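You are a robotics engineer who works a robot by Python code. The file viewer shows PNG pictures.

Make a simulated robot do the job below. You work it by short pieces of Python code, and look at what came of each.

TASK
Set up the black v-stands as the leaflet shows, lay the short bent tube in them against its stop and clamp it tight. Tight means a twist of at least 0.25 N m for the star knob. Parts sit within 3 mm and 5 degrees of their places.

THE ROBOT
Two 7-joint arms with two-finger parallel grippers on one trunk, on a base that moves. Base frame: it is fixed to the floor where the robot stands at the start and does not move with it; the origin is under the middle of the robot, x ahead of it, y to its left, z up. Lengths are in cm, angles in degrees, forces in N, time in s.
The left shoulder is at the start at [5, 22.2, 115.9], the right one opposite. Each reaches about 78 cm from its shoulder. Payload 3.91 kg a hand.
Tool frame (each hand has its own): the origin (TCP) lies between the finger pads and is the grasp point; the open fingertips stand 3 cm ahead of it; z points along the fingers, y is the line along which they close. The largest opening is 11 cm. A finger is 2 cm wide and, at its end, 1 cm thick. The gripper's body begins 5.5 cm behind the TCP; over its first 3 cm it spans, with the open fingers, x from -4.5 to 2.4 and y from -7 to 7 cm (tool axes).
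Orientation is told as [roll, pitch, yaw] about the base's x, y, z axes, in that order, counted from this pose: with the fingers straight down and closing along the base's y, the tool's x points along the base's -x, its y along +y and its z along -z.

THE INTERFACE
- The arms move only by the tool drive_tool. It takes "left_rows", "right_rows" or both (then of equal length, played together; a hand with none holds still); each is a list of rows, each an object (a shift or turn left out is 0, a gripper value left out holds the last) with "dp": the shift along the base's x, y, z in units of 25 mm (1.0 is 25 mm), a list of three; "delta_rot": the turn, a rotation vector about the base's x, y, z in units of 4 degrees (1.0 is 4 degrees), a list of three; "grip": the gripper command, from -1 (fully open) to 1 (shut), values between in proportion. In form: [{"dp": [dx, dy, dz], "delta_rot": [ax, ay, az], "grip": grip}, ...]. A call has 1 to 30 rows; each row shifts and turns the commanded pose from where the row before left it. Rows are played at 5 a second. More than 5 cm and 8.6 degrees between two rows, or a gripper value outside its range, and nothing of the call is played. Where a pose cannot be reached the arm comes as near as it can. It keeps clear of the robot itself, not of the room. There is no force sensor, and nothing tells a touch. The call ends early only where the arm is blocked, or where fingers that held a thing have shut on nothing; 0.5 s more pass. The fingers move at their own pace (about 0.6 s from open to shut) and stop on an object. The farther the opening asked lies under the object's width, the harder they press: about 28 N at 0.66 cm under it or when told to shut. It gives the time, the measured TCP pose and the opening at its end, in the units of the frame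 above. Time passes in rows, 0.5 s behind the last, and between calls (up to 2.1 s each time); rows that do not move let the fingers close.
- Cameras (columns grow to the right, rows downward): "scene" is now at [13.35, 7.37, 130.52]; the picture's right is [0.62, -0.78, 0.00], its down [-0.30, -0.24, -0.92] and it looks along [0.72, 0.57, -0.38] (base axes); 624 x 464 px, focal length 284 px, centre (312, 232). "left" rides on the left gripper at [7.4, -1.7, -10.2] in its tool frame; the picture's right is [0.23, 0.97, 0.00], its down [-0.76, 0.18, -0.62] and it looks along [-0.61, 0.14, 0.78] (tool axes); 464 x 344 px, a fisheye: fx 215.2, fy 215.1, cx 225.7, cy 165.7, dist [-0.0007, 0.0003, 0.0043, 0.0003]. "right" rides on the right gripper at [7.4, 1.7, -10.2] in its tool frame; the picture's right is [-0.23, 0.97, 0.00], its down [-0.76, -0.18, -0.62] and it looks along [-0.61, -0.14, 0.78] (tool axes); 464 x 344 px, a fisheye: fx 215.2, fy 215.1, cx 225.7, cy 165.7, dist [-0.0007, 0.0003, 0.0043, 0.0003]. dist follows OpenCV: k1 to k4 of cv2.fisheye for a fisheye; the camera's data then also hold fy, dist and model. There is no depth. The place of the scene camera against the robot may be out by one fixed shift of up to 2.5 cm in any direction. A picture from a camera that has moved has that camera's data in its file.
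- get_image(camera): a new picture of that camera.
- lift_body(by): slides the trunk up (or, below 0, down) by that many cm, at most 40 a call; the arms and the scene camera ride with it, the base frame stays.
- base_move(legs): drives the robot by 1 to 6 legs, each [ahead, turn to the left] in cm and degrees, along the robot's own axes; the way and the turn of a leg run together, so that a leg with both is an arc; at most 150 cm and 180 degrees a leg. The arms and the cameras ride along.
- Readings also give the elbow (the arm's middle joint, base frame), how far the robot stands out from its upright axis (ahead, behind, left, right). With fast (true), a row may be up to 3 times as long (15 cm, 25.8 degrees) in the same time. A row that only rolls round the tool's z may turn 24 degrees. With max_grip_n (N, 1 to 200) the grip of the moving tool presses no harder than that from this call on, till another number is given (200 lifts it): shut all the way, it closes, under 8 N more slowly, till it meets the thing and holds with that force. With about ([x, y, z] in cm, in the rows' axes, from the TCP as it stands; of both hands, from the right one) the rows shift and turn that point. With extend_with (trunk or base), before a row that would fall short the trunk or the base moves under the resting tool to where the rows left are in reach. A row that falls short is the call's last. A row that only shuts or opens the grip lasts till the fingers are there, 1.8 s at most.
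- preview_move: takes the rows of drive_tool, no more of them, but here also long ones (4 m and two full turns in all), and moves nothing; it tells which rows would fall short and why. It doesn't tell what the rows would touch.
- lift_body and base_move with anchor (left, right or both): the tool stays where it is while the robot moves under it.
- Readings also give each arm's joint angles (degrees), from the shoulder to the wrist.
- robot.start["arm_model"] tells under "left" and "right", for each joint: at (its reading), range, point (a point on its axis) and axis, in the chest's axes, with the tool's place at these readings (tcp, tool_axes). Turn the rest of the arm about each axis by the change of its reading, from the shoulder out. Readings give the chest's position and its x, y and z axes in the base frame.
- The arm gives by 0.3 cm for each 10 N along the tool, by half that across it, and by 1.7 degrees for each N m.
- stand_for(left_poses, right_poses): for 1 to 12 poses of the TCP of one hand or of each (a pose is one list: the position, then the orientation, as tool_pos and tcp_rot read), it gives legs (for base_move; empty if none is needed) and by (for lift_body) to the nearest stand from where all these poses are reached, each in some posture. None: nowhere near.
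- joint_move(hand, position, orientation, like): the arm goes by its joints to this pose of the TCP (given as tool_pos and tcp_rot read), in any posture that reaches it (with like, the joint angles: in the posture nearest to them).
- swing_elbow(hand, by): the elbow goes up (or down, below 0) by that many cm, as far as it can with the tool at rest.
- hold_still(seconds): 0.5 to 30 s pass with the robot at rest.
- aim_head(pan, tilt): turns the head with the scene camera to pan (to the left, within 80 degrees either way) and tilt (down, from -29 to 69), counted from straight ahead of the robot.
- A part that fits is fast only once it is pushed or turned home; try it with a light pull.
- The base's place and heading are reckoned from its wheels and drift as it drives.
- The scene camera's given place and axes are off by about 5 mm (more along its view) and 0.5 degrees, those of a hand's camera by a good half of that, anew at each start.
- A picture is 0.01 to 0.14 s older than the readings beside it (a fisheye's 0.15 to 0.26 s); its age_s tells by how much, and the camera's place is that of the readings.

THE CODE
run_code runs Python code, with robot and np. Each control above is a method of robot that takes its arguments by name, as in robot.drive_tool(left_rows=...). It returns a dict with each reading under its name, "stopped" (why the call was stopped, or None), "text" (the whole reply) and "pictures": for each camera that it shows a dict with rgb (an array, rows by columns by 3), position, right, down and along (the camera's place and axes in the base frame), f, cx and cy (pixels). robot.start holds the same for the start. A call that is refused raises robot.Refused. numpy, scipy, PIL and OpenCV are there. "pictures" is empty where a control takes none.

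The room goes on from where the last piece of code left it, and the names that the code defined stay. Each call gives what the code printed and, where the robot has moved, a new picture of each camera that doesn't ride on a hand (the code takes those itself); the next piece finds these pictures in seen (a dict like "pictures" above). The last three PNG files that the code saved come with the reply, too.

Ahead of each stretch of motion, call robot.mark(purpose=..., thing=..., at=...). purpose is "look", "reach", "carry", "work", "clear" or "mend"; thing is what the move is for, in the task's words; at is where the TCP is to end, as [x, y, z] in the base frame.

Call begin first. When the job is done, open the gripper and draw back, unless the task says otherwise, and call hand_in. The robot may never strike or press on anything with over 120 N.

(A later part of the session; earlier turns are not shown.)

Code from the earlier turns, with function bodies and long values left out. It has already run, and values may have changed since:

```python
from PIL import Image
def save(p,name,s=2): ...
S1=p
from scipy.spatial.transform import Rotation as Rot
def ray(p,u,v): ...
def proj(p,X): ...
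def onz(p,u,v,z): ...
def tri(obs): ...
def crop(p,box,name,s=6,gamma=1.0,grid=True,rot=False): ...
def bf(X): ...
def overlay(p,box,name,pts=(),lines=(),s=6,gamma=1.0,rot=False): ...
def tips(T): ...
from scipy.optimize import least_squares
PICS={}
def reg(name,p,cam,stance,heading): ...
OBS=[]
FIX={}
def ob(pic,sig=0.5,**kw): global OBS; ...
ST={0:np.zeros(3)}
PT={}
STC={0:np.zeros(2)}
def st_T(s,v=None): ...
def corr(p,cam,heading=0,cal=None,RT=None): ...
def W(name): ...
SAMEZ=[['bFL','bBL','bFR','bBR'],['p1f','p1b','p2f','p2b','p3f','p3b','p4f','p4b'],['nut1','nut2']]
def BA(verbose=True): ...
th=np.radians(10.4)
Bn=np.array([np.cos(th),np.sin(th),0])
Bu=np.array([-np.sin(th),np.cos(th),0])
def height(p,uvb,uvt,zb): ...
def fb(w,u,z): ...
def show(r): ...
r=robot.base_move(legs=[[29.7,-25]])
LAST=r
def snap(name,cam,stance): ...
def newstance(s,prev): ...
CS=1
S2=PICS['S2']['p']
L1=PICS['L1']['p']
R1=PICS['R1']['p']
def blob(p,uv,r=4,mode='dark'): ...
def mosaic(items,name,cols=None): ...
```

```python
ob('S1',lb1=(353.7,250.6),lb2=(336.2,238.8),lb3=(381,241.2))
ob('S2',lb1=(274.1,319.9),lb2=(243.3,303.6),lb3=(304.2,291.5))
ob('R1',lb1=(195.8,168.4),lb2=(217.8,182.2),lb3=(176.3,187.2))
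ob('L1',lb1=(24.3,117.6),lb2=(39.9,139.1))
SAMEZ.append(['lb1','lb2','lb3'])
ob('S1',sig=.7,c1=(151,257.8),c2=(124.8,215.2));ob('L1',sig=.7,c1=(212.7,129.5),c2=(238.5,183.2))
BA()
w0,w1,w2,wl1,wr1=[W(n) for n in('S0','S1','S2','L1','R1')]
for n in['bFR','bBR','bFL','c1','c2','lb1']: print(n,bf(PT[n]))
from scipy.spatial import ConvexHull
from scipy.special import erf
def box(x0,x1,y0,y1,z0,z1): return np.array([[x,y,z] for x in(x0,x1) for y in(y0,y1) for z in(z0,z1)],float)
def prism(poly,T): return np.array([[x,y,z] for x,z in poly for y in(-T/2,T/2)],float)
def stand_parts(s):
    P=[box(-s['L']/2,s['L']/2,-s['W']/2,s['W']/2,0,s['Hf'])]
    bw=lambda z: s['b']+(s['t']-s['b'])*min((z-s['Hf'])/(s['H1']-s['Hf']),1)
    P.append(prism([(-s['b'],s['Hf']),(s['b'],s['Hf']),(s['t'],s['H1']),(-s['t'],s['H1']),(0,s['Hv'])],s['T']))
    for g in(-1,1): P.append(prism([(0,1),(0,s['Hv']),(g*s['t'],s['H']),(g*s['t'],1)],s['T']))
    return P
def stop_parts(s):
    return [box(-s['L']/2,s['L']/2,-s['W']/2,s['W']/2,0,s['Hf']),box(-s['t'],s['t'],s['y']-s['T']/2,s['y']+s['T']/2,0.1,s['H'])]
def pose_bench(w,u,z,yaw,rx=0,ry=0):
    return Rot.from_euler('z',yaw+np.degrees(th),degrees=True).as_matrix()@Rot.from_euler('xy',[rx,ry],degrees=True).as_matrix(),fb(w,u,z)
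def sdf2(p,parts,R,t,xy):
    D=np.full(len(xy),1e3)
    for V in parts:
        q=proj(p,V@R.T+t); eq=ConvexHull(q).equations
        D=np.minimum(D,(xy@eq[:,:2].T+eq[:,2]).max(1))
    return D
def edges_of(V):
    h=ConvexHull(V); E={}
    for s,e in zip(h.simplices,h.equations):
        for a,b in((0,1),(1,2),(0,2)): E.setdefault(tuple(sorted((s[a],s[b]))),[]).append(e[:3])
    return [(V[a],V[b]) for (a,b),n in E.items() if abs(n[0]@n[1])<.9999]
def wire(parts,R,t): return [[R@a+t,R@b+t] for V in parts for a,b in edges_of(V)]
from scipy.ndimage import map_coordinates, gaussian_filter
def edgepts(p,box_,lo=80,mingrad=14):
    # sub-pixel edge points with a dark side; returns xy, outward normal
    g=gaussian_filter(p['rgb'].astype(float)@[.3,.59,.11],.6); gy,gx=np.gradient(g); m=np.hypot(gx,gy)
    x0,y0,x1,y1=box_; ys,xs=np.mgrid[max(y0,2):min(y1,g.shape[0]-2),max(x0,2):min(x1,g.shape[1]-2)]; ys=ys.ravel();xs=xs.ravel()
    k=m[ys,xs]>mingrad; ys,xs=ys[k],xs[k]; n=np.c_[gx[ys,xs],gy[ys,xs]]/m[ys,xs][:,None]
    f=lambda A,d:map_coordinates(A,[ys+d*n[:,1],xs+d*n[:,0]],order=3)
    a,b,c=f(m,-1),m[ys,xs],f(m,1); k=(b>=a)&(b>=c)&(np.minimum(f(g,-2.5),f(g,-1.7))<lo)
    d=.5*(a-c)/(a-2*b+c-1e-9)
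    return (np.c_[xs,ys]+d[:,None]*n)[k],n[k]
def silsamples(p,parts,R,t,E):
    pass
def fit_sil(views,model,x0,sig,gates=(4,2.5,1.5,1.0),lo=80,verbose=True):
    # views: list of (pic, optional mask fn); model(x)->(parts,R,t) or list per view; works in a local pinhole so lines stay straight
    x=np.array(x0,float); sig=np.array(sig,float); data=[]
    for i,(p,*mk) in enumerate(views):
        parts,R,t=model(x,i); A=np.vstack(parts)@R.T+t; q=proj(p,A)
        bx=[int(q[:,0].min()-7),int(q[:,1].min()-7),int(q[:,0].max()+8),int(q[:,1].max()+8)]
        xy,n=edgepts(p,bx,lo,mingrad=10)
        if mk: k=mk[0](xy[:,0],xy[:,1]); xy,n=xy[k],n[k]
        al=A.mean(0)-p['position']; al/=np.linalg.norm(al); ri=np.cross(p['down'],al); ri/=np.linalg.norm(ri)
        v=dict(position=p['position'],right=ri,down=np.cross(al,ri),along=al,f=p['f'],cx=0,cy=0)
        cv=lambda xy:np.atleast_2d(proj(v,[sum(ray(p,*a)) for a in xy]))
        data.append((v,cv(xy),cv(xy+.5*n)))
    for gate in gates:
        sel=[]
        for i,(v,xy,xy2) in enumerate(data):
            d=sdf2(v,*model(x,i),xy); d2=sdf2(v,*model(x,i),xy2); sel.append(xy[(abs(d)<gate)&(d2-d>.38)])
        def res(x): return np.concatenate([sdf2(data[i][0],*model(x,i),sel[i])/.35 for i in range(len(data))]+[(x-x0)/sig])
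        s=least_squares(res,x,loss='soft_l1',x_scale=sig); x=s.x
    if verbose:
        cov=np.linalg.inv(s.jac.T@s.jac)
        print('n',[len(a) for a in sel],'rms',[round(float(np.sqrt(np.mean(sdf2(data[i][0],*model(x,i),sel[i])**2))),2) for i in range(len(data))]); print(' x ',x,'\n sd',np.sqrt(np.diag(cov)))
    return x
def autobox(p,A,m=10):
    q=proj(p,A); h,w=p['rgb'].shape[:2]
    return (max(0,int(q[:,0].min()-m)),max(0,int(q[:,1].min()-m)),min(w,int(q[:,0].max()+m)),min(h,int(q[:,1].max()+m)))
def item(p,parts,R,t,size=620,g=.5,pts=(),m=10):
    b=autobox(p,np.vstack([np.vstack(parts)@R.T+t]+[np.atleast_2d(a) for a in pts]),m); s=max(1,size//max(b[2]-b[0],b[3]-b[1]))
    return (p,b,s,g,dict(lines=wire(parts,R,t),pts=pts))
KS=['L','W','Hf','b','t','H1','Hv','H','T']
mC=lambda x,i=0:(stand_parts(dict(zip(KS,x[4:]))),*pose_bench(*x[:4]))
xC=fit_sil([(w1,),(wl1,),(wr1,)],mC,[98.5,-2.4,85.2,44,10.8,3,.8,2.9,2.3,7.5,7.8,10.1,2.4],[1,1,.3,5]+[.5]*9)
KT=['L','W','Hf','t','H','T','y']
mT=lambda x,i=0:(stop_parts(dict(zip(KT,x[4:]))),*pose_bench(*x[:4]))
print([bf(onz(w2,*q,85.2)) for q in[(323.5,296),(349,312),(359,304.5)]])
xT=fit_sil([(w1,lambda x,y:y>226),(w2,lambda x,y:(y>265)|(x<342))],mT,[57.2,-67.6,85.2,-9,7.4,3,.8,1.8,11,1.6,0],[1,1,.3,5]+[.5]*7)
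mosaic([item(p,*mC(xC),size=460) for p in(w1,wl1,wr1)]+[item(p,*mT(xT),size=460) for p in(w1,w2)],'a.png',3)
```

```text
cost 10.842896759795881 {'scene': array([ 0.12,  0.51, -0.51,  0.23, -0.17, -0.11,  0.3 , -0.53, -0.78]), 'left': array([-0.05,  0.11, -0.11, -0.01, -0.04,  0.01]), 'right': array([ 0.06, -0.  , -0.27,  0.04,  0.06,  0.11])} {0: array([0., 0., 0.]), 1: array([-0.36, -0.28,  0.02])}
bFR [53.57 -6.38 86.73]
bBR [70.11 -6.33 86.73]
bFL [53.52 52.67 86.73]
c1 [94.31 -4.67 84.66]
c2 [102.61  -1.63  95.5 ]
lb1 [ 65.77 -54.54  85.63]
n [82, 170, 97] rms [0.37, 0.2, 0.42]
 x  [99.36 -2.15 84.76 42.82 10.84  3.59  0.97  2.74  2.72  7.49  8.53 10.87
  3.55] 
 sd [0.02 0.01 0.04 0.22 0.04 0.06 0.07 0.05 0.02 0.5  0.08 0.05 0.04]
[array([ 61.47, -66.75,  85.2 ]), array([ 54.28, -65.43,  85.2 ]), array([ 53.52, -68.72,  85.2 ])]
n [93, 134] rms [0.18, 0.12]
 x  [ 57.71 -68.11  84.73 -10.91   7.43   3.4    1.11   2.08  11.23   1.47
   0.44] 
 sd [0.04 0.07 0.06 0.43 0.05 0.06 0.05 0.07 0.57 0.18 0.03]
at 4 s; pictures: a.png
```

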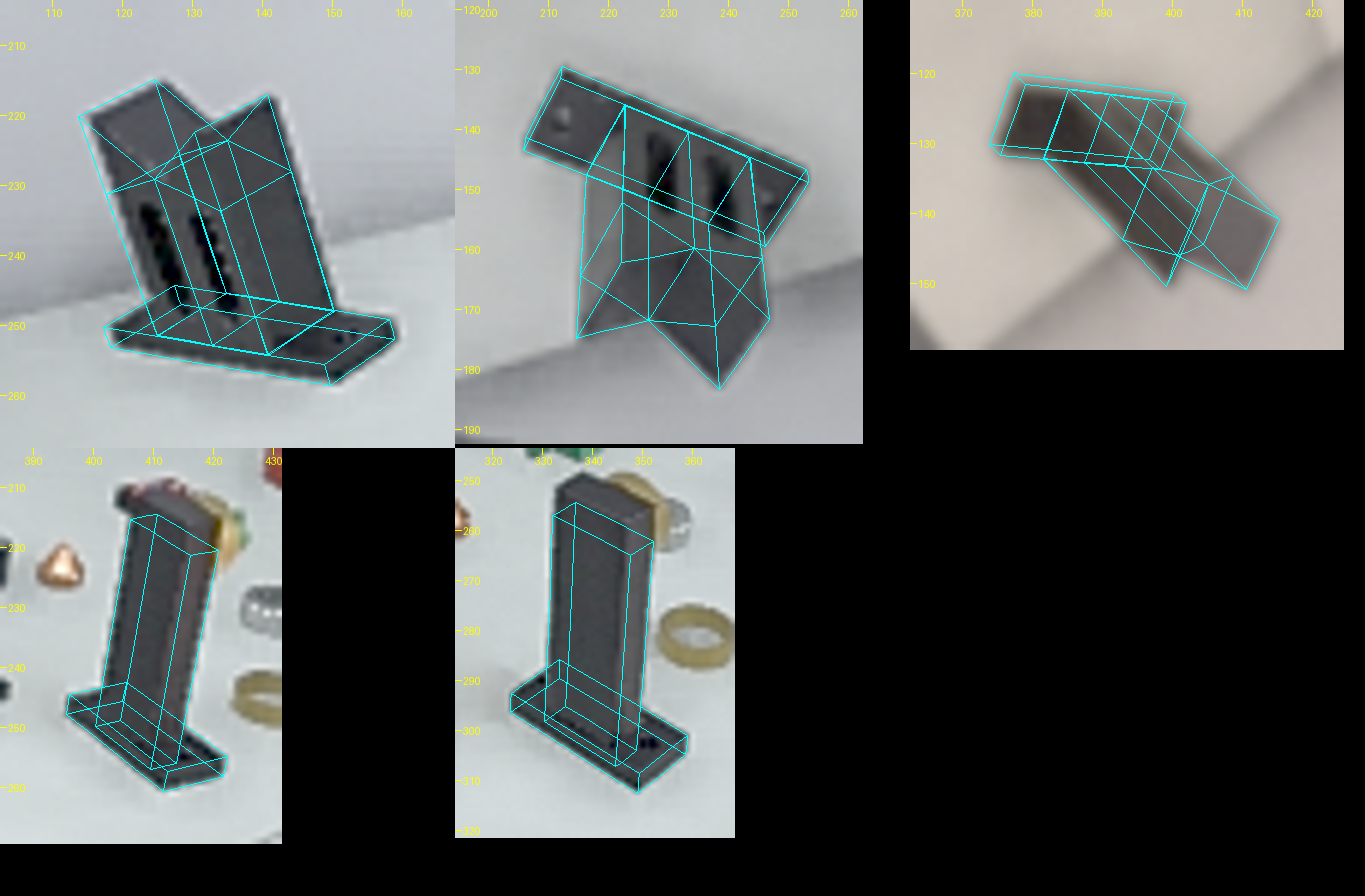

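```python
xT=fit_sil([(w1,lambda x,y:y>226),(w2,lambda x,y:(y>265)|(x<342))],mT,[57.7,-68.1,84.8,-10,7.4,3.4,1,2,12.7,1.6,.4],[1,1,.3,5]+[.5]*7)
crop(S1,(150,320,340,464),'a.png',5,gamma=.6)
print('bench back',bf(onz(wl1,200,180.5,84.8)),bf(onz(wl1,265,161,84.8)))
R0t=np.diag([-1.,1,-1])
def Rof(rot): return Rot.from_euler('xyz',rot,degrees=True).as_matrix()@R0t
def cur(h,r=None):
    r=r or LAST; return np.array(r[h+'_tool_pos'],float),Rof(r[h+'_tcp_rot'])
def curW(h,r=None,s=None):
    R,t=st_T(CS if s is None else s); p,M=cur(h,r); return R@p+t,R@M
def Rb(yaw,tilt=0,roll=0): # bench yaw; tilt: fingers lean forward (away from the camera side)
    return Rot.from_euler('z',yaw+np.degrees(th),degrees=True).as_matrix()@Rot.from_euler('xy',[roll,-tilt],degrees=True).as_matrix()@R0t
def bpose(h,r=None):
    p,M=curW(h,r); e=Rot.from_matrix(M@R0t.T).as_euler('xyz',degrees=True); return bf(p),e-[0,0,np.degrees(th)]
def g_of(op): return float(np.clip(1-2*op/11,-1,1))
def dense(h,wps,smooth=2):
    # wps: list of (bench xyz, R world or None); returns dense positions/rotations in the odometry frame
    Rs,ts=st_T(CS); p,M=cur(h); P=[p];Ms=[M]
    for b,R in wps:
        P.append(Rs.T@(fb(*b)-ts)); Ms.append(Ms[-1] if R is None else Rs.T@R)
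    PP=[P[0]];RR=[Ms[0]]
    for i in range(len(P)-1):
        rv=Rot.from_matrix(Ms[i+1]@Ms[i].T).as_rotvec(); n=int(max(np.linalg.norm(P[i+1]-P[i])/.1,np.degrees(np.linalg.norm(rv))/.2,2))
        for t in np.linspace(0,1,n+1)[1:]: PP.append(P[i]+(P[i+1]-P[i])*t); RR.append(Rot.from_rotvec(rv*t).as_matrix()@Ms[i])
    PP=np.array(PP)
    if smooth and len(wps)>1:
        k=min(int(smooth/.1),len(PP)-2); E=np.vstack([2*PP[0]-PP[k:0:-1],PP,2*PP[-1]-PP[-2:-k-2:-1]])
        PP=np.array([np.convolve(E[:,j],np.ones(2*k+1)/(2*k+1),'valid') for j in range(3)]).T
    return PP,RR
def nrows(h,wps,v=4):
    PP,RR=dense(h,wps); return max(1,int(np.ceil((len(PP)-1)*.1/v+1)) if len(PP)>8 else 1)
def mkrows(h,wps,n=None,v=4,op=None,smooth=2,opfrom=0):
    PP,RR=dense(h,wps,smooth); n=n or nrows(h,wps,v)
    w=np.ones(n); 
    if n>2: w[0]=w[-1]=.5
    s=np.r_[0,np.cumsum(w)]/w.sum(); idx=np.round(s*(len(PP)-1)).astype(int); rows=[]
    for j,(a,b) in enumerate(zip(idx[:-1],idx[1:])):
        row={'dp':list(map(float,(PP[b]-PP[a])/2.5)),'delta_rot':list(map(float,np.degrees(Rot.from_matrix(RR[b]@RR[a].T).as_rotvec())/4))}
        if op is not None and j>=opfrom: row['grip']=g_of(op)
        rows.append(row)
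    return rows
def plan(left=None,right=None,v=4,lop=None,rop=None,smooth=2,opfrom=0):
    n=max([nrows(h,w,v) for h,w in(('left',left),('right',right)) if w]); kw={}
    if left: kw['left_rows']=mkrows('left',left,n,op=lop,smooth=smooth,opfrom=opfrom)
    if right: kw['right_rows']=mkrows('right',right,n,op=rop,smooth=smooth,opfrom=opfrom)
    return kw
def state():
    R,t=st_T(CS)
    for h in('left','right'): print(h,*bpose(h),'open',LAST[h+'_opening'],'q',LAST[h+'_joint angles'],'elbow',bf(R@LAST[h+'_elbow']+t))
    print('chest',bf(R@LAST['chest position']+t),'heading',round(LAST['robot x, y, heading'][2]+ST[CS][2]-np.degrees(th),1),'t',LAST['time'],'out',LAST['stands out'],'stopped',LAST['stopped'])
def go(kw,**k):
    global LAST
    n=len(next(iter(kw.values())))
    for i in range(0,n,30):
        LAST=robot.drive_tool(**{a:b[i:i+30] for a,b in kw.items()},**k)
        if LAST['stopped']: break
    state()
    ex=[l for l in LAST['text'].split('\n') if not any(l.startswith(a) for a in('time','left_','right_','trunk','robot x','stands','chest','head'))]
    if ex: print(ex)
def mark(purpose,thing,b):
    Rs,ts=st_T(CS); robot.mark(purpose=purpose,thing=thing,at=[round(float(a),1) for a in Rs.T@(fb(*b)-ts)])
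state()
kw=plan(left=[([98.3,-1.1,103],Rb(-47.2))],right=[([57.8,-66,105],Rb(-100.7))],lop=8.5,rop=7.5)
print(len(kw['left_rows'])); print(robot.preview_move(**kw)['text'])
```

```text
n [93, 149] rms [0.18, 0.13]
 x  [ 57.7  -68.11  84.74 -11.15   7.42   3.42   1.1    1.96  12.75   1.76
   0.44] 
 sd [0.04 0.07 0.06 0.43 0.05 0.06 0.05 0.03 0.05 0.08 0.03]
bench back [107.49 -14.    84.8 ] [107.42   4.48  84.8 ]
left [ 79.88   4.42 118.15] [  0.     0.   -34.18] open 11.0 q [-2.2, 121.2, 15.8, 94.5, 122.5, -98.9, 12.2] elbow [ 58.91  23.84 131.6 ]
right [ 50.46 -24.99 124.02] [  0.1    0.   -34.28] open 11.04 q [117.8, 6.0, -64.2, 93.2, -57.9, 113.6, -79.3] elbow [ 38.63 -48.03 130.3 ]
chest [ 26.19 -11.28 115.95] heading -34.4 t 4.0 out [40.1, 29.3, 54.1, 29.5] stopped None
13
every row is in reach
at 4 s; pictures: scene, a.png
```

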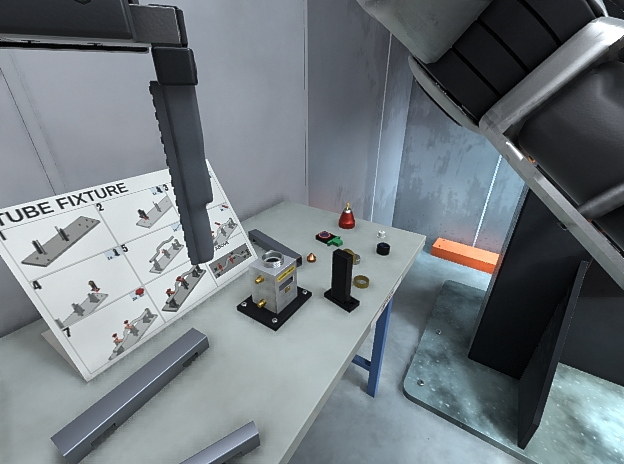

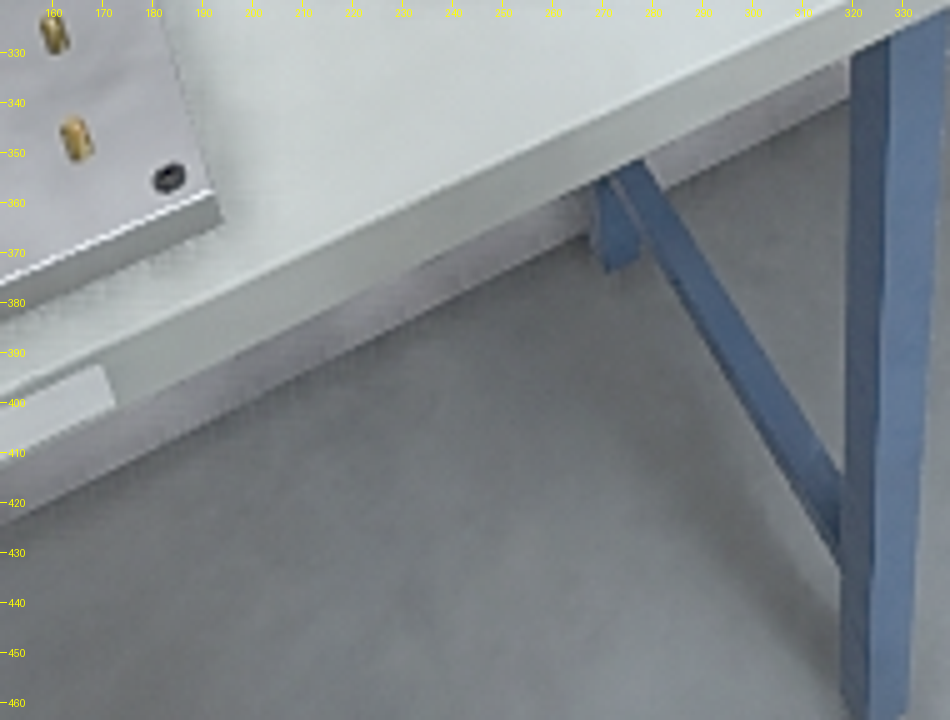

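```python
wall=[bf(onz(w1,*q,0)) for q in[(150,424),(260,368),(318,338.5)]]; print('wall',wall)
if min(a[0] for a in wall)>109:
    mark('reach','black v-stand (long foot) and stop',[99.4,-2.15,95])
    go(kw)
    save(snap('S3','scene',1),'a.png'); snap('L2','left',1); snap('R2','right',1)
    overlay(W('L2'),(100,40,380,240),'b.png',lines=wire(*mC(xC)),s=4,gamma=.6)
    overlay(W('R2'),(100,40,380,240),'c.png',lines=wire(*mT(xT)),s=4,gamma=.6)
```

```text
wall [array([108.21,  14.23,   0.  ]), array([108.28, -35.88,   0.  ]), array([108.31, -71.12,   0.  ])]
at 4 s; pictures: none, as the robot has not moved
```

```python
RC=Rb(-47.2,20); gC=np.array([99.36,-2.15,94.6])-bf(Rb(-47.2)@[-1,0,0])*0.3
preC=gC-bf(RC[:,2])*7.5
kw=plan(left=[(preC,RC)],right=[([57.8,-67.2,104.5],Rb(-101))],lop=8.5,rop=7.5)
print(preC,robot.preview_move(**kw)['text'])
mark('reach','black v-stand (long foot) and stop',gC)
go(kw)
save(snap('S3','scene',1),'a.png'); snap('L2','left',1); snap('R2','right',1)
overlay(W('L2'),(100,40,380,240),'b.png',lines=wire(*mC(xC)),s=4,gamma=.6)
overlay(W('R2'),(100,40,380,240),'c.png',lines=wire(*mT(xT)),s=4,gamma=.6)
```

```text
[ 97.41  -0.05 101.65] every row is in reach
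left [ 97.23  -0.16 101.79] [ -0.1  -20.1  -47.08] open 8.49 q [-48.0, 120.6, 29.5, 70.5, 123.4, -57.5, -18.4] elbow [ 67.76  17.67 125.24]
right [ 57.82 -67.18 104.82] [  -0.1     0.5  -100.98] open 7.52 q [103.5, 33.7, -100.9, 55.4, -78.4, 93.8, -92.3] elbow [ 30.12 -58.87 121.83]
chest [ 26.21 -11.28 115.94] heading -34.4 t 7.0 out [63.8, 29.3, 55.9, 43.4] stopped None
["left joints allow a turn about the tool's z of: [160.0, -210.0]", "right joints allow a turn about the tool's z of: [270.0, -80.0]"]
at 7 s; pictures: scene, a.png, b.png, c.png
```

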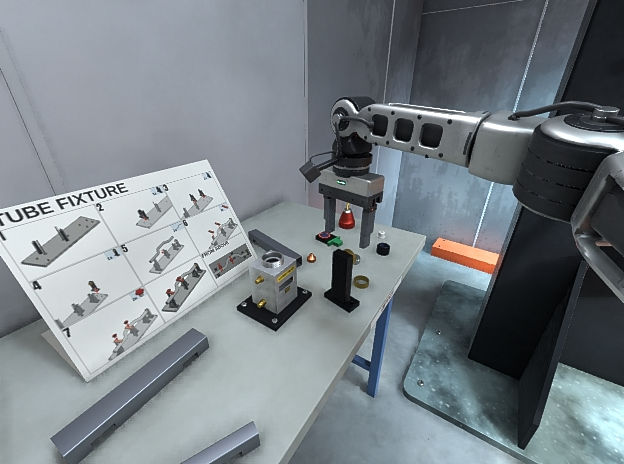

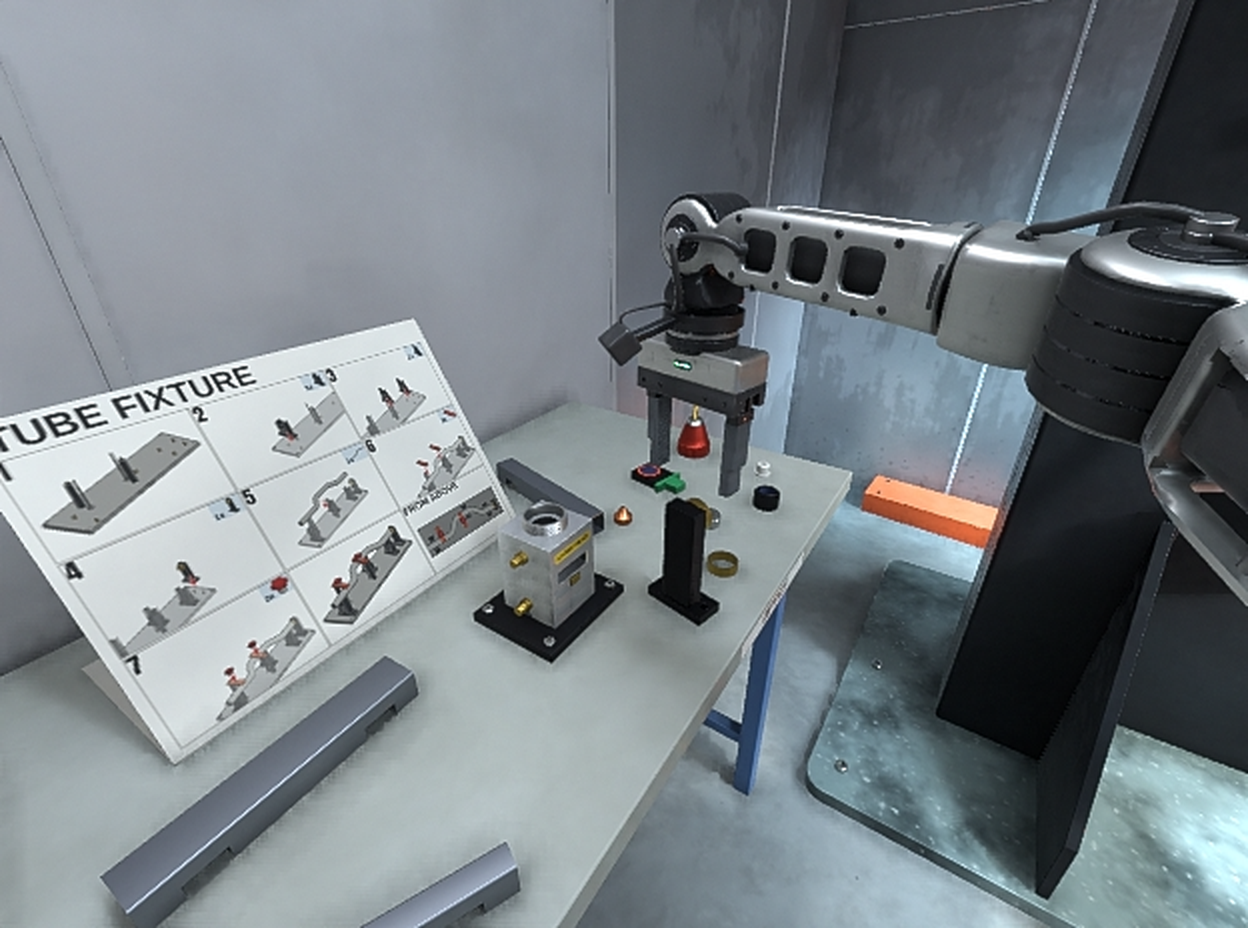

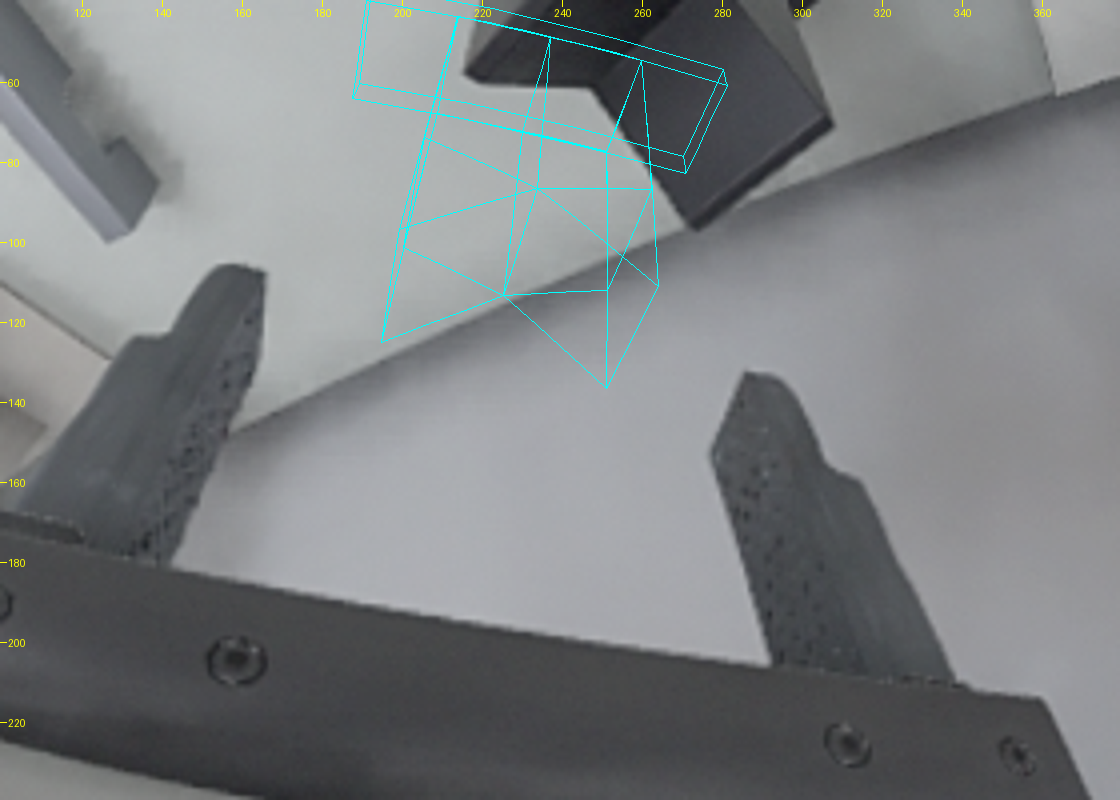

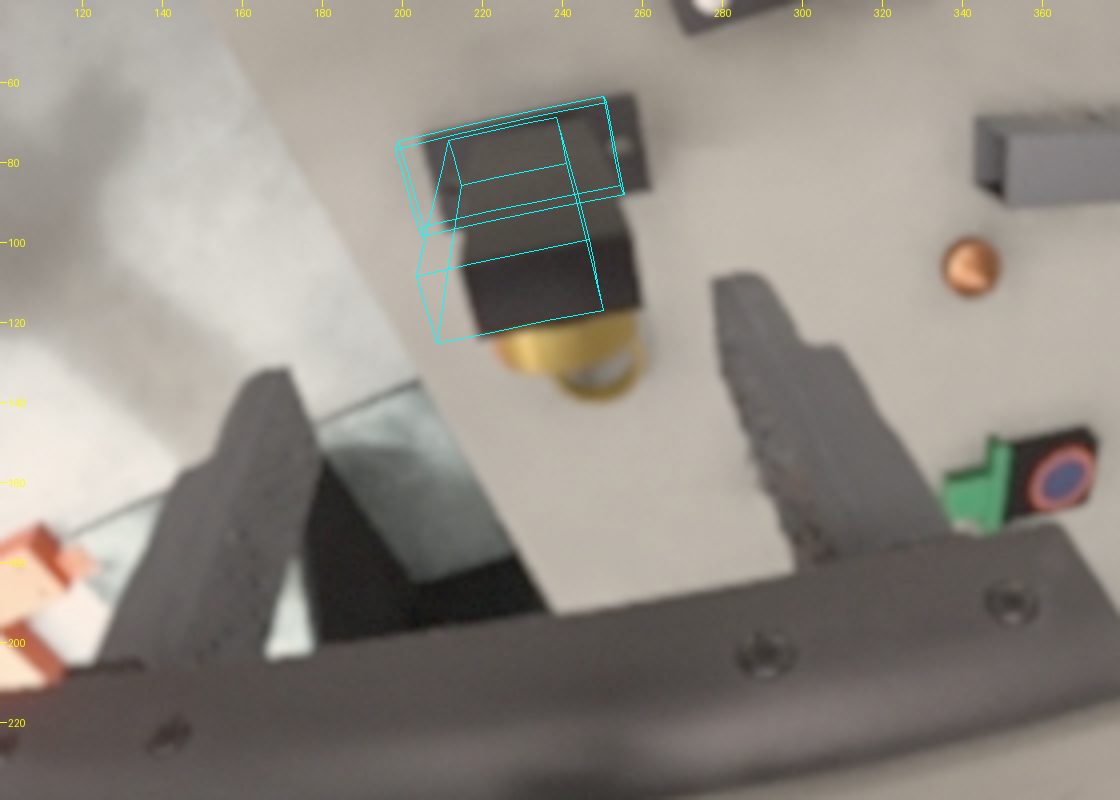

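```python
old=PICS['L2']['p']
snap('L2','left',1); snap('R2','right',1); snap('S3','scene',1)
for p in (old,PICS['L2']['p']): print({k:v for k,v in p.items() if k!='rgb'})
print(LAST['text'])
lc=onz(wl1,278,82,84.8); sq=onz(wl1,169,156,86.3)
overlay(W('L2'),(0,0,464,240),'b.png',lines=wire(*mC(xC))+[[fb(107.45,u,84.8) for u in range(-30,30,3)]],pts=[lc,sq],s=3,gamma=.6)
overlay(W('R2'),(0,0,464,240),'c.png',lines=wire(*mT(xT)),pts=[PT['lb1'],PT['lb3']],s=3,gamma=.6)
crop(PICS['S3']['p'],(125,155,260,320),'a.png',7,grid=False)
```

```text
{'position': array([ 86.58,  22.49, 108.72]), 'right': array([ 0.41,  0.91, -0.08]), 'down': array([ 0.51, -0.16,  0.85]), 'along': array([ 0.76, -0.39, -0.53]), 'f': 215.2, 'cx': 225.7, 'cy': 165.7, 'fy': 215.1, 'dist': array([-0.,  0.,  0.,  0.]), 'model': 'fisheye', 'age_s': 0.227}
{'position': array([ 86.58,  22.49, 108.72]), 'right': array([ 0.41,  0.91, -0.08]), 'down': array([ 0.51, -0.16,  0.85]), 'along': array([ 0.76, -0.39, -0.53]), 'f': 215.2, 'cx': 225.7, 'cy': 165.7, 'fy': 215.1, 'dist': array([-0.,  0.,  0.,  0.]), 'model': 'fisheye', 'age_s': 0.227}
time: 7.0
left_tool_pos: [96.03, 17.65, 101.79]
left_tcp_rot: [-0.1, -20.1, -36.7]
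left_opening: 8.49
left_joint angles: [-48.0, 120.6, 29.5, 70.5, 123.4, -57.5, -18.4]
left_elbow: [63.83, 29.88, 125.24]
right_tool_pos: [69.33, -55.38, 104.82]
right_tcp_rot: [-0.1, 0.5, -90.6]
right_opening: 7.52
right_joint angles: [103.5, 33.7, -100.9, 55.4, -78.4, 93.8, -92.3]
right_elbow: [40.59, -52.19, 121.83]
left joints allow a turn about the tool's z of: [160.0, -210.0]
right joints allow a turn about the tool's z of: [270.0, -80.0]
trunk travel left (down, up): [-40.1, 8.1]
robot x, y, heading: [27.96, -5.76, -24.0]
stands out: [63.8, 29.3, 55.9, 43.4]
chest position: [28.17, -6.08, 115.94]
chest axes: [[0.9143, -0.405, -0.0001], [0.405, 0.9143, -0.0001], [0.0001, 0.0001, 1.0]]
head pan, tilt: [-22.0, 28.0]
at 7 s; pictures: b.png, c.png, a.png
```

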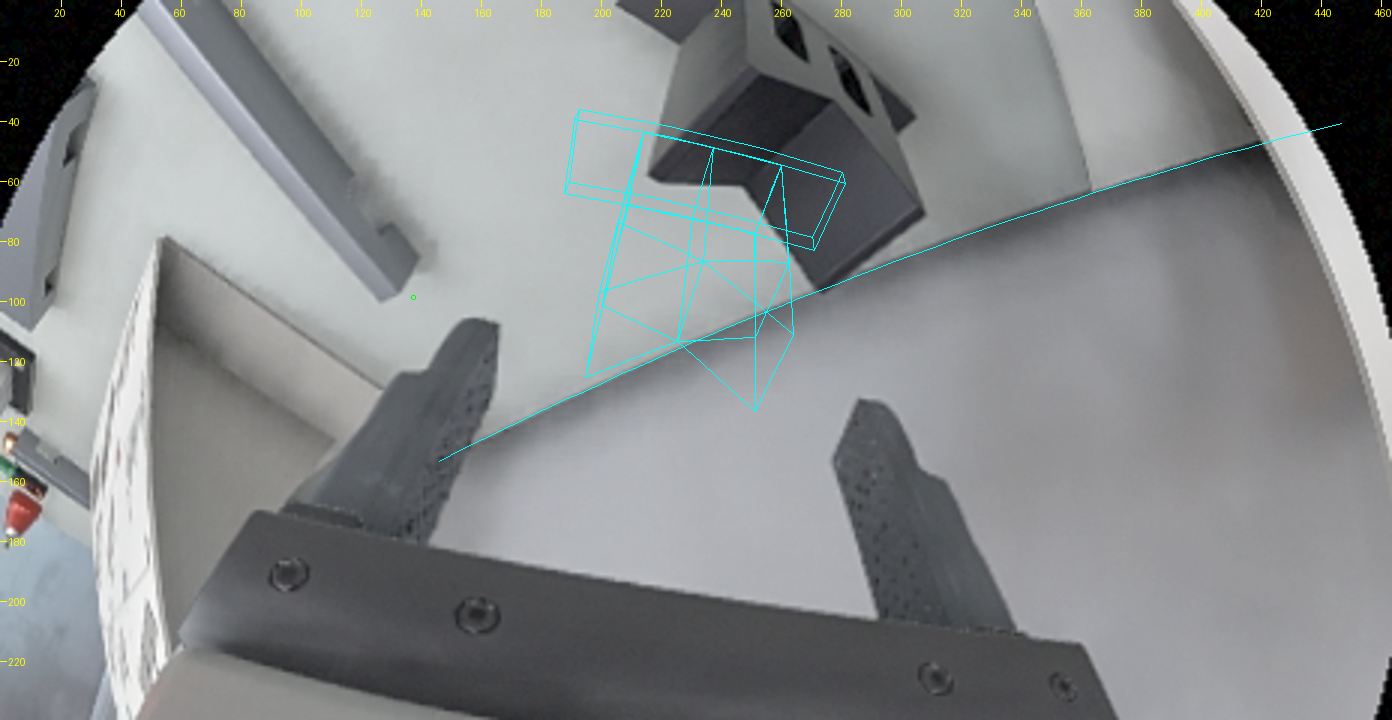

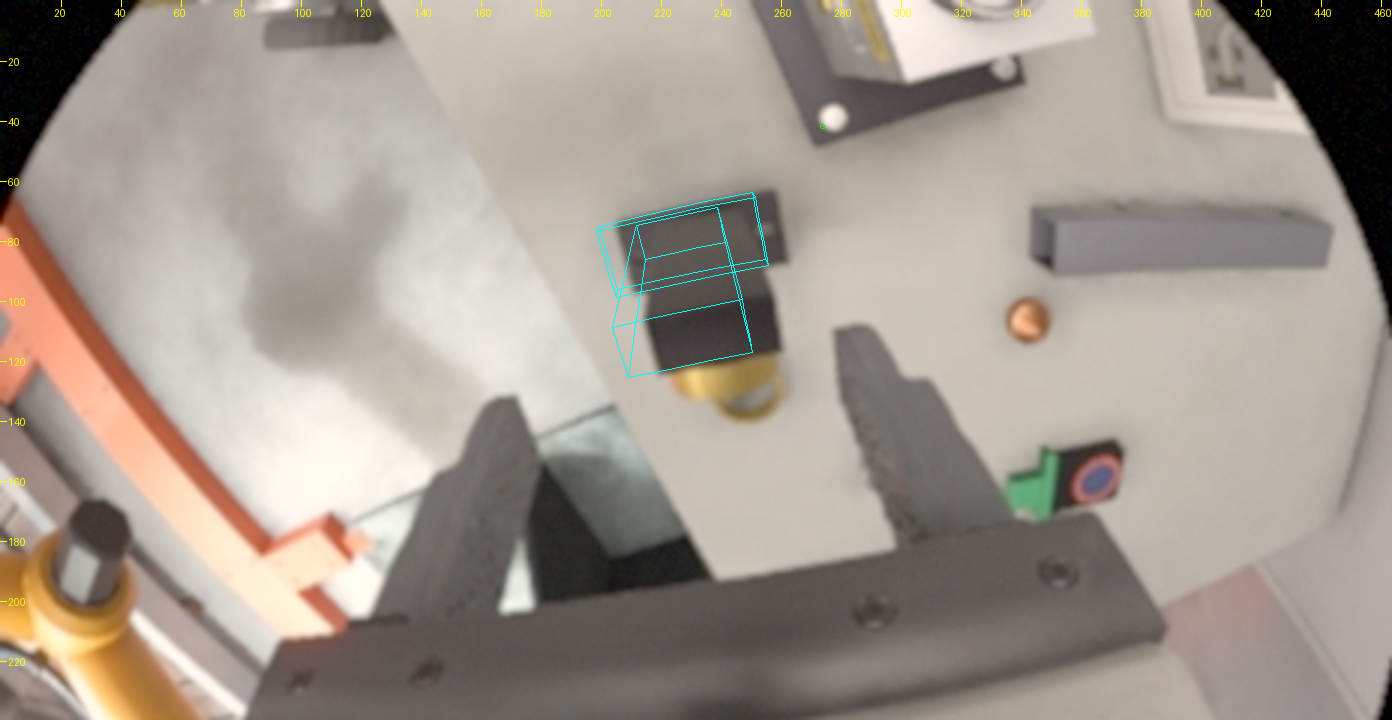

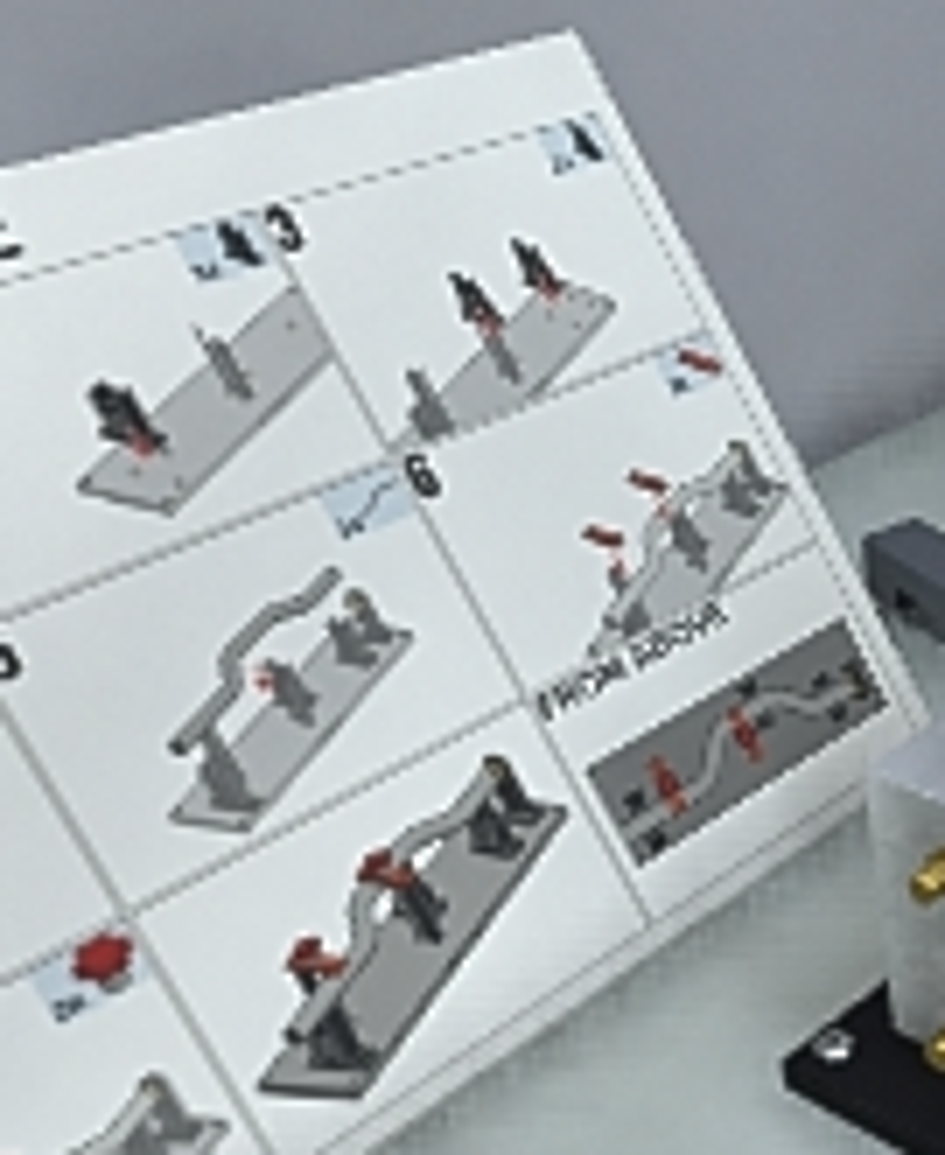

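```python
wl2=W('L2');wr2=W('R2')
print('leaflet corner',bf(onz(wl2,54,79,84.8)),bf(onz(w2,88,381,84.8)),bf(onz(wr1,305,145,84.8)))
print('support',bf(onz(wl2,345,0,84.8)),bf(onz(wl2,363,63,84.8)),bf(onz(wl1,278,82,84.8)))
top=[bf(onz(wl2,*q,95.6)) for q in[(215,58),(249,21),(308,70.5),(273,97)]]; print(top)
mark('look','black v-stand (long foot)',preC)
LAST=robot.aim_head(pan=48,tilt=32); state()
snap('S4','scene',1); w4=W('S4')
overlay(w4,(250,100,450,280),'a.png',lines=wire(*mC(xC)),s=6,gamma=.6)
```

```text
leaflet corner [ 82.97 -27.72  84.8 ] [ 82.77 -27.57  84.8 ] [ 83.88 -27.39  84.8 ]
support [98.21 12.86 84.8 ] [107.26  12.82  84.8 ] [88.31 12.79 84.8 ]
[array([93.95,  0.51, 95.6 ]), array([92.82,  3.91, 95.6 ]), array([98.  ,  5.73, 95.6 ]), array([99.14,  2.33, 95.6 ])]
left [ 97.2   -0.16 101.81] [ -0.1  -20.1  -47.08] open 8.49 q [-47.9, 120.6, 29.4, 70.6, 123.3, -57.5, -18.2] elbow [ 67.76  17.67 125.24]
right [ 57.75 -67.27 104.98] [   0.      0.   -101.08] open 7.52 q [103.7, 33.8, -101.1, 56.1, -78.8, 93.6, -91.8] elbow [ 30.12 -58.87 121.83]
chest [ 26.2  -11.28 115.94] heading -34.4 t 9.2 out [63.7, 29.3, 55.9, 43.5] stopped None
at 9 s; pictures: scene, a.png
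```

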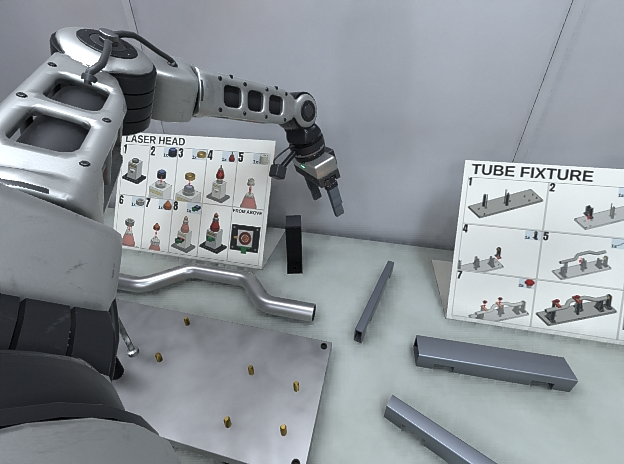

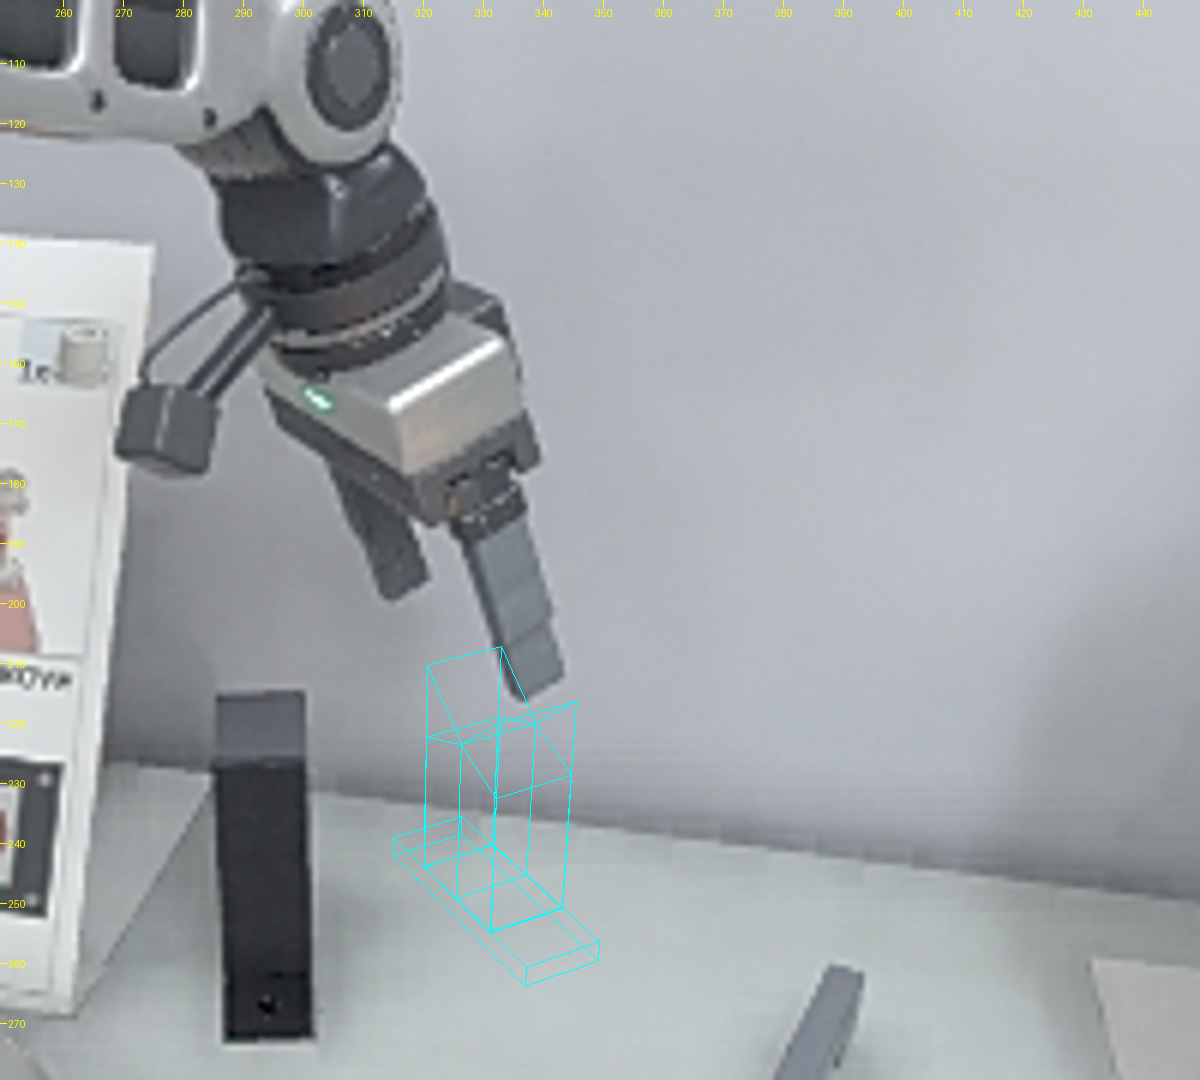

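```python
snap('L3','left',1); snap('R3','right',1)
def auto(pic,names,r=4,sig=.5,mode=None):
    p=W(pic)
    for n in names:
        q=proj(p,PT[n]); rr=max(r,int(np.ceil(p['f']*1.0/np.linalg.norm(PT[n]-p['position'])))+1)
        m=mode or('brass' if n[0]=='p' else 'bright' if n[:2]=='lb' else 'dark')
        b=blob(p,q,rr,m); print(pic,n,b,b-q); ob(pic,sig=sig,**{n:b})
auto('S4',['bBR','p4f','p4b','p3f','p3b','p2f','p2b'])
ob('R3',lb3=blob(PICS['R3']['p'],(277,38.5),6,'bright'))
ob('S4',sig=.7,lfc=(447,318.3));ob('S2',sig=.7,lfc=(87.3,381.5));ob('L3',sig=1,lfc=(53.3,78));ob('S1',sig=.7,lfc=(243.7,252.5))
BA()
w4,wl3,wr3,w3=[W(n) for n in('S4','L3','R3','S3')]
def stand_parts(s):
    P=[box(-s['L']/2,s['L']/2,-s['W']/2,s['W']/2,0,s['Hf']),box(-s['t'],s['t'],-s['W']/2,s['W']/2,.1,s['Hv'])]
    for g in(-1,1): P.append(prism([(0,1),(0,s['Hv']),(g*(s['t']-.2),s['H']),(g*s['t'],s['H']),(g*s['t'],1)],s['W']))
    return P
KS=['L','W','Hf','t','Hv','H']
mC=lambda x,i=0:(stand_parts(dict(zip(KS,x[4:]))),*pose_bench(*x[:4]))
sh=[10.8,3.55,.95,2.72,8.4,10.85]
for vs in([(w4,)],[(wl3,)],[(w4,),(wl3,)]):
    xC=fit_sil(vs,mC,[96,3.1,84.8,19]+sh,[1,1,.05,5]+[.1]*6,gates=(8,6,4,2.5,1.5,1))
xT=fit_sil([(wr3,lambda x,y:y<115),(w3,lambda x,y:(y>265)|(x<342))],mT,np.r_[58.6,-68.2,xT[2:]],[1,1,.1,5]+[.2]*7,gates=(6,4,2.5,1.5,1))
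mosaic([item(p,*mC(xC),size=500,m=20) for p in(w4,wl3)]+[item(p,*mT(xT),size=500) for p in(w3,wr3)],'a.png',2)
```

```text
S4 bBR [323.4  345.64] [-0.87  2.64]
S4 p4f [283.03 430.1 ] [-1.3   5.05]
S4 p4b [295.71 386.13] [-1.21  3.83]
S4 p3f [227.21 422.1 ] [-1.92  5.34]
S4 p3b [250.59 369.9 ] [-1.75  3.61]
S4 p2f [158.36 356.99] [-3.19  3.67]
S4 p2b [186.58 321.32] [-2.63  3.34]
cost 24.098774798356203 {'scene': array([ 0.38, -0.6 , -1.08,  0.3 , -0.38, -0.09,  0.63, -0.19, -2.17]), 'left': array([-0.  ,  0.18, -0.08, -0.09,  0.1 , -0.06]), 'right': array([-0.02,  0.04, -0.11, -0.04,  0.37, -0.03])} {0: array([0., 0., 0.]), 1: array([-0.23,  0.19, -0.25])}
numpy/_core/fromnumeric.py:3860: RuntimeWarning: Mean of empty slice.
  return _methods._mean(a, axis=axis, dtype=dtype,
numpy/_core/_methods.py:144: RuntimeWarning: invalid value encountered in scalar divide
  ret = ret.dtype.type(ret / rcount)
n [0] rms [nan]
 x  [96.    3.1  84.8  19.   10.8   3.55  0.95  2.72  8.4  10.85] 
 sd [1.   1.   0.05 5.   0.1  0.1  0.1  0.1  0.1  0.1 ]
n [0] rms [nan]
 x  [96.    3.1  84.8  19.   10.8   3.55  0.95  2.72  8.4  10.85] 
 sd [1.   1.   0.05 5.   0.1  0.1  0.1  0.1  0.1  0.1 ]
n [0, 0] rms [nan, nan]
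 x  [96.    3.1  84.8  19.   10.8   3.55  0.95  2.72  8.4  10.85] 
 sd [1.   1.   0.05 5.   0.1  0.1  0.1  0.1  0.1  0.1 ]
n [156, 150] rms [0.16, 0.15]
 x  [ 58.38 -68.28  84.28 -11.17   7.67   3.57   1.01   2.01  12.75   1.76
   0.39] 
 sd [0.   0.01 0.03 0.15 0.02 0.03 0.05 0.01 0.04 0.04 0.02]
at 9 s; pictures: a.png
```

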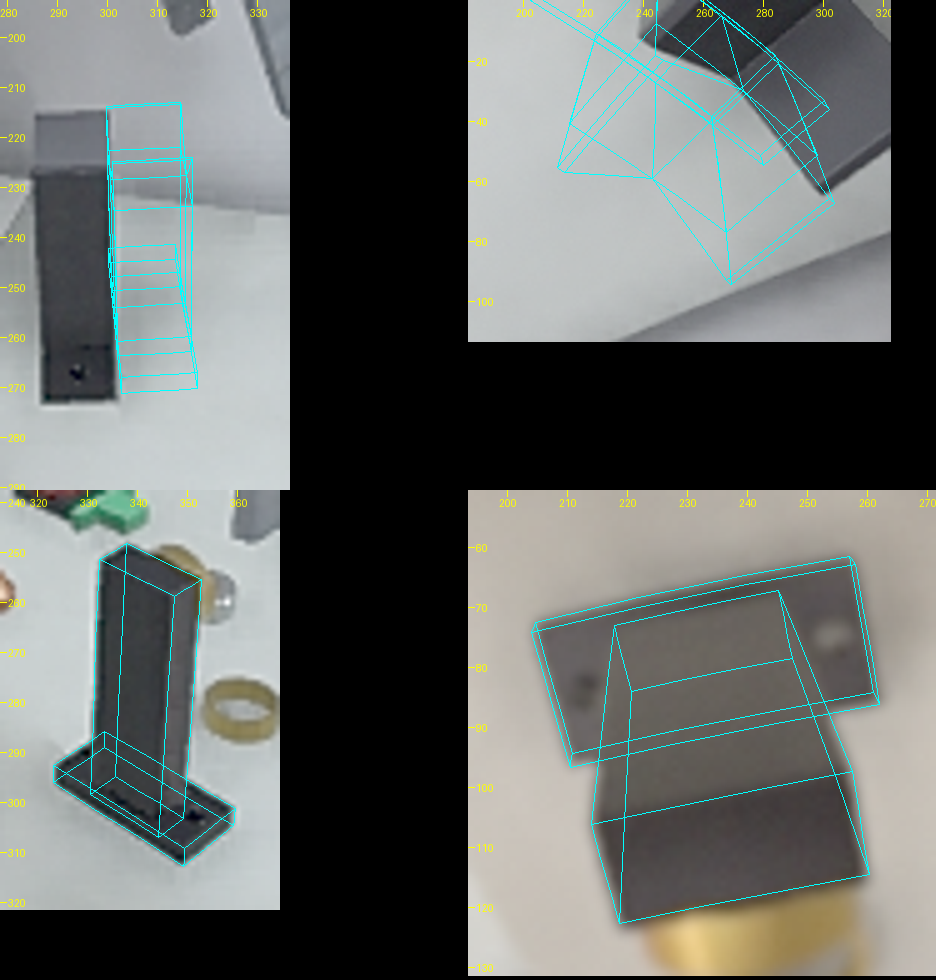

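```python
LAST=robot.hold_still(seconds=1.0); state()
snap('S5','scene',1);snap('L4','left',1);snap('R4','right',1)
w5,wl4=W('S5'),W('L4')
for nm,vs in(('S4',[(w4,)]),('S5',[(w5,)]),('L3',[(wl3,)]),('L4',[(wl4,)]),('both',[(w5,),(wl4,)])):
    print(nm); xC=fit_sil(vs,mC,[94.5,6.3,84.6,19]+sh,[1,1,.05,5]+[.1]*6,gates=(14,10,8,6,4,2.5,1.5,1))
mosaic([item(p,*mC(xC),size=600,m=30) for p in(w5,wl4)],'a.png',2)
for o in OBS:
    e=proj(W(o[0]),PT[o[1]])-o[2]
    if np.linalg.norm(e)>.6: print('  res',o[0],o[1],e)
for n in PT: print(n,bf(PT[n]), PT[n]-FIX[n][0] if n in FIX else '')
```

```text
left [ 97.46  -0.06 101.81] [ -0.1  -20.1  -47.35] open 8.49 q [-47.9, 120.6, 29.4, 70.6, 123.3, -57.5, -18.2] elbow [ 68.11  17.91 125.24]
right [ 57.69 -66.97 104.97] [   0.      0.   -101.35] open 7.52 q [103.7, 33.8, -101.1, 56.1, -78.8, 93.6, -91.8] elbow [ 30.1  -58.45 121.83]
chest [ 26.41 -10.84 115.94] heading -34.7 t 10.2 out [63.7, 29.3, 55.9, 43.5] stopped None
S4
n [138] rms [0.12]
 x  [94.59  6.35 84.61 16.71 10.83  3.52  0.96  2.71  8.4  10.98] 
 sd [0.08 0.03 0.05 0.25 0.1  0.02 0.1  0.06 0.1  0.05]
S5
n [137] rms [0.13]
 x  [94.59  6.35 84.61 16.76 10.83  3.52  0.95  2.7   8.4  10.99] 
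 sd [0.08 0.03 0.05 0.26 0.1  0.02 0.1  0.07 0.1  0.05]
L3
n [191] rms [0.16]
 x  [94.55  6.37 84.61 17.04 10.8   3.69  0.95  2.82  8.38 10.95] 
 sd [0.04 0.   0.05 0.09 0.1  0.03 0.1  0.02 0.09 0.08]
L4
n [191] rms [0.14]
 x  [94.56  6.37 84.61 16.97 10.8   3.69  0.95  2.81  8.38 10.94] 
 sd [0.04 0.   0.05 0.09 0.1  0.03 0.1  0.02 0.09 0.08]
both
n [135, 191] rms [0.31, 0.15]
 x  [94.52  6.37 84.63 17.05 10.79  3.65  0.9   2.79  8.49 11.01] 
 sd [0.02 0.   0.04 0.08 0.09 0.01 0.12 0.01 0.06 0.05]
  res L0 bFR [0.64 0.1 ]
  res R0 bFL [-0.42  0.79]
  res R0 bBL [-0.46  0.49]
  res R0 p1f [-0.15  0.67]
  res R0 nut1 [-0.94  0.14]
  res R0 p3b [0.26 0.69]
  res S0 rt1 [1.51 1.25]
  res R1 p4f [ 0.14 -0.59]
  res R1 p2b [-0.14 -0.63]
  res S4 lfc [-0.75 -0.09]
  res S2 lfc [ 0.46 -0.57]
bBL [70.27 52.91 86.69] 
bBR [70.46 -6.05 86.69] 
bFL [53.69 52.86 86.69] 
bFR [53.89 -6.15 86.7 ] 
h1 [ 63.86  40.62 101.58] 
h2 [ 58.43  23.63 100.58] 
lt1 [ 43.85  41.81 115.22] [ 0.03 -0.05 -0.09]
lt2 [ 41.81  30.12 115.26] [ 0.13 -0.12 -0.05]
nut1 [61.96 42.   86.82] 
nut2 [61.81 23.5  86.82] 
p1b [62.94 48.52 87.39] 
p1f [53.75 48.42 87.39] 
p2b [69.11 18.59 87.39] 
p2f [61.74 18.58 87.39] 
p3b [63.19  3.64 87.39] 
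p3f [55.81  3.62 87.39] 
p4b [62.42 -3.65 87.39] 
p4f [56.65 -3.7  87.39] 
rt1 [ 28.8    3.43 121.16] [0.02 0.32 0.11]
rt2 [ 26.6   -8.54 121.06] [ 0.01 -0.05  0.01]
st1 [ 61.96  42.   101.84] 
st2 [ 61.81  23.5  101.82] 
c1 [94.73 -4.39 84.7 ] 
c2 [102.95  -1.36  95.61] 
lb1 [ 66.11 -54.15  85.7 ] 
lb2 [ 74.67 -54.06  85.69] 
lb3 [ 66.14 -64.72  85.7 ] 
lfc [ 83.03 -27.27  85.03]
at 10 s; pictures: scene, a.png
```

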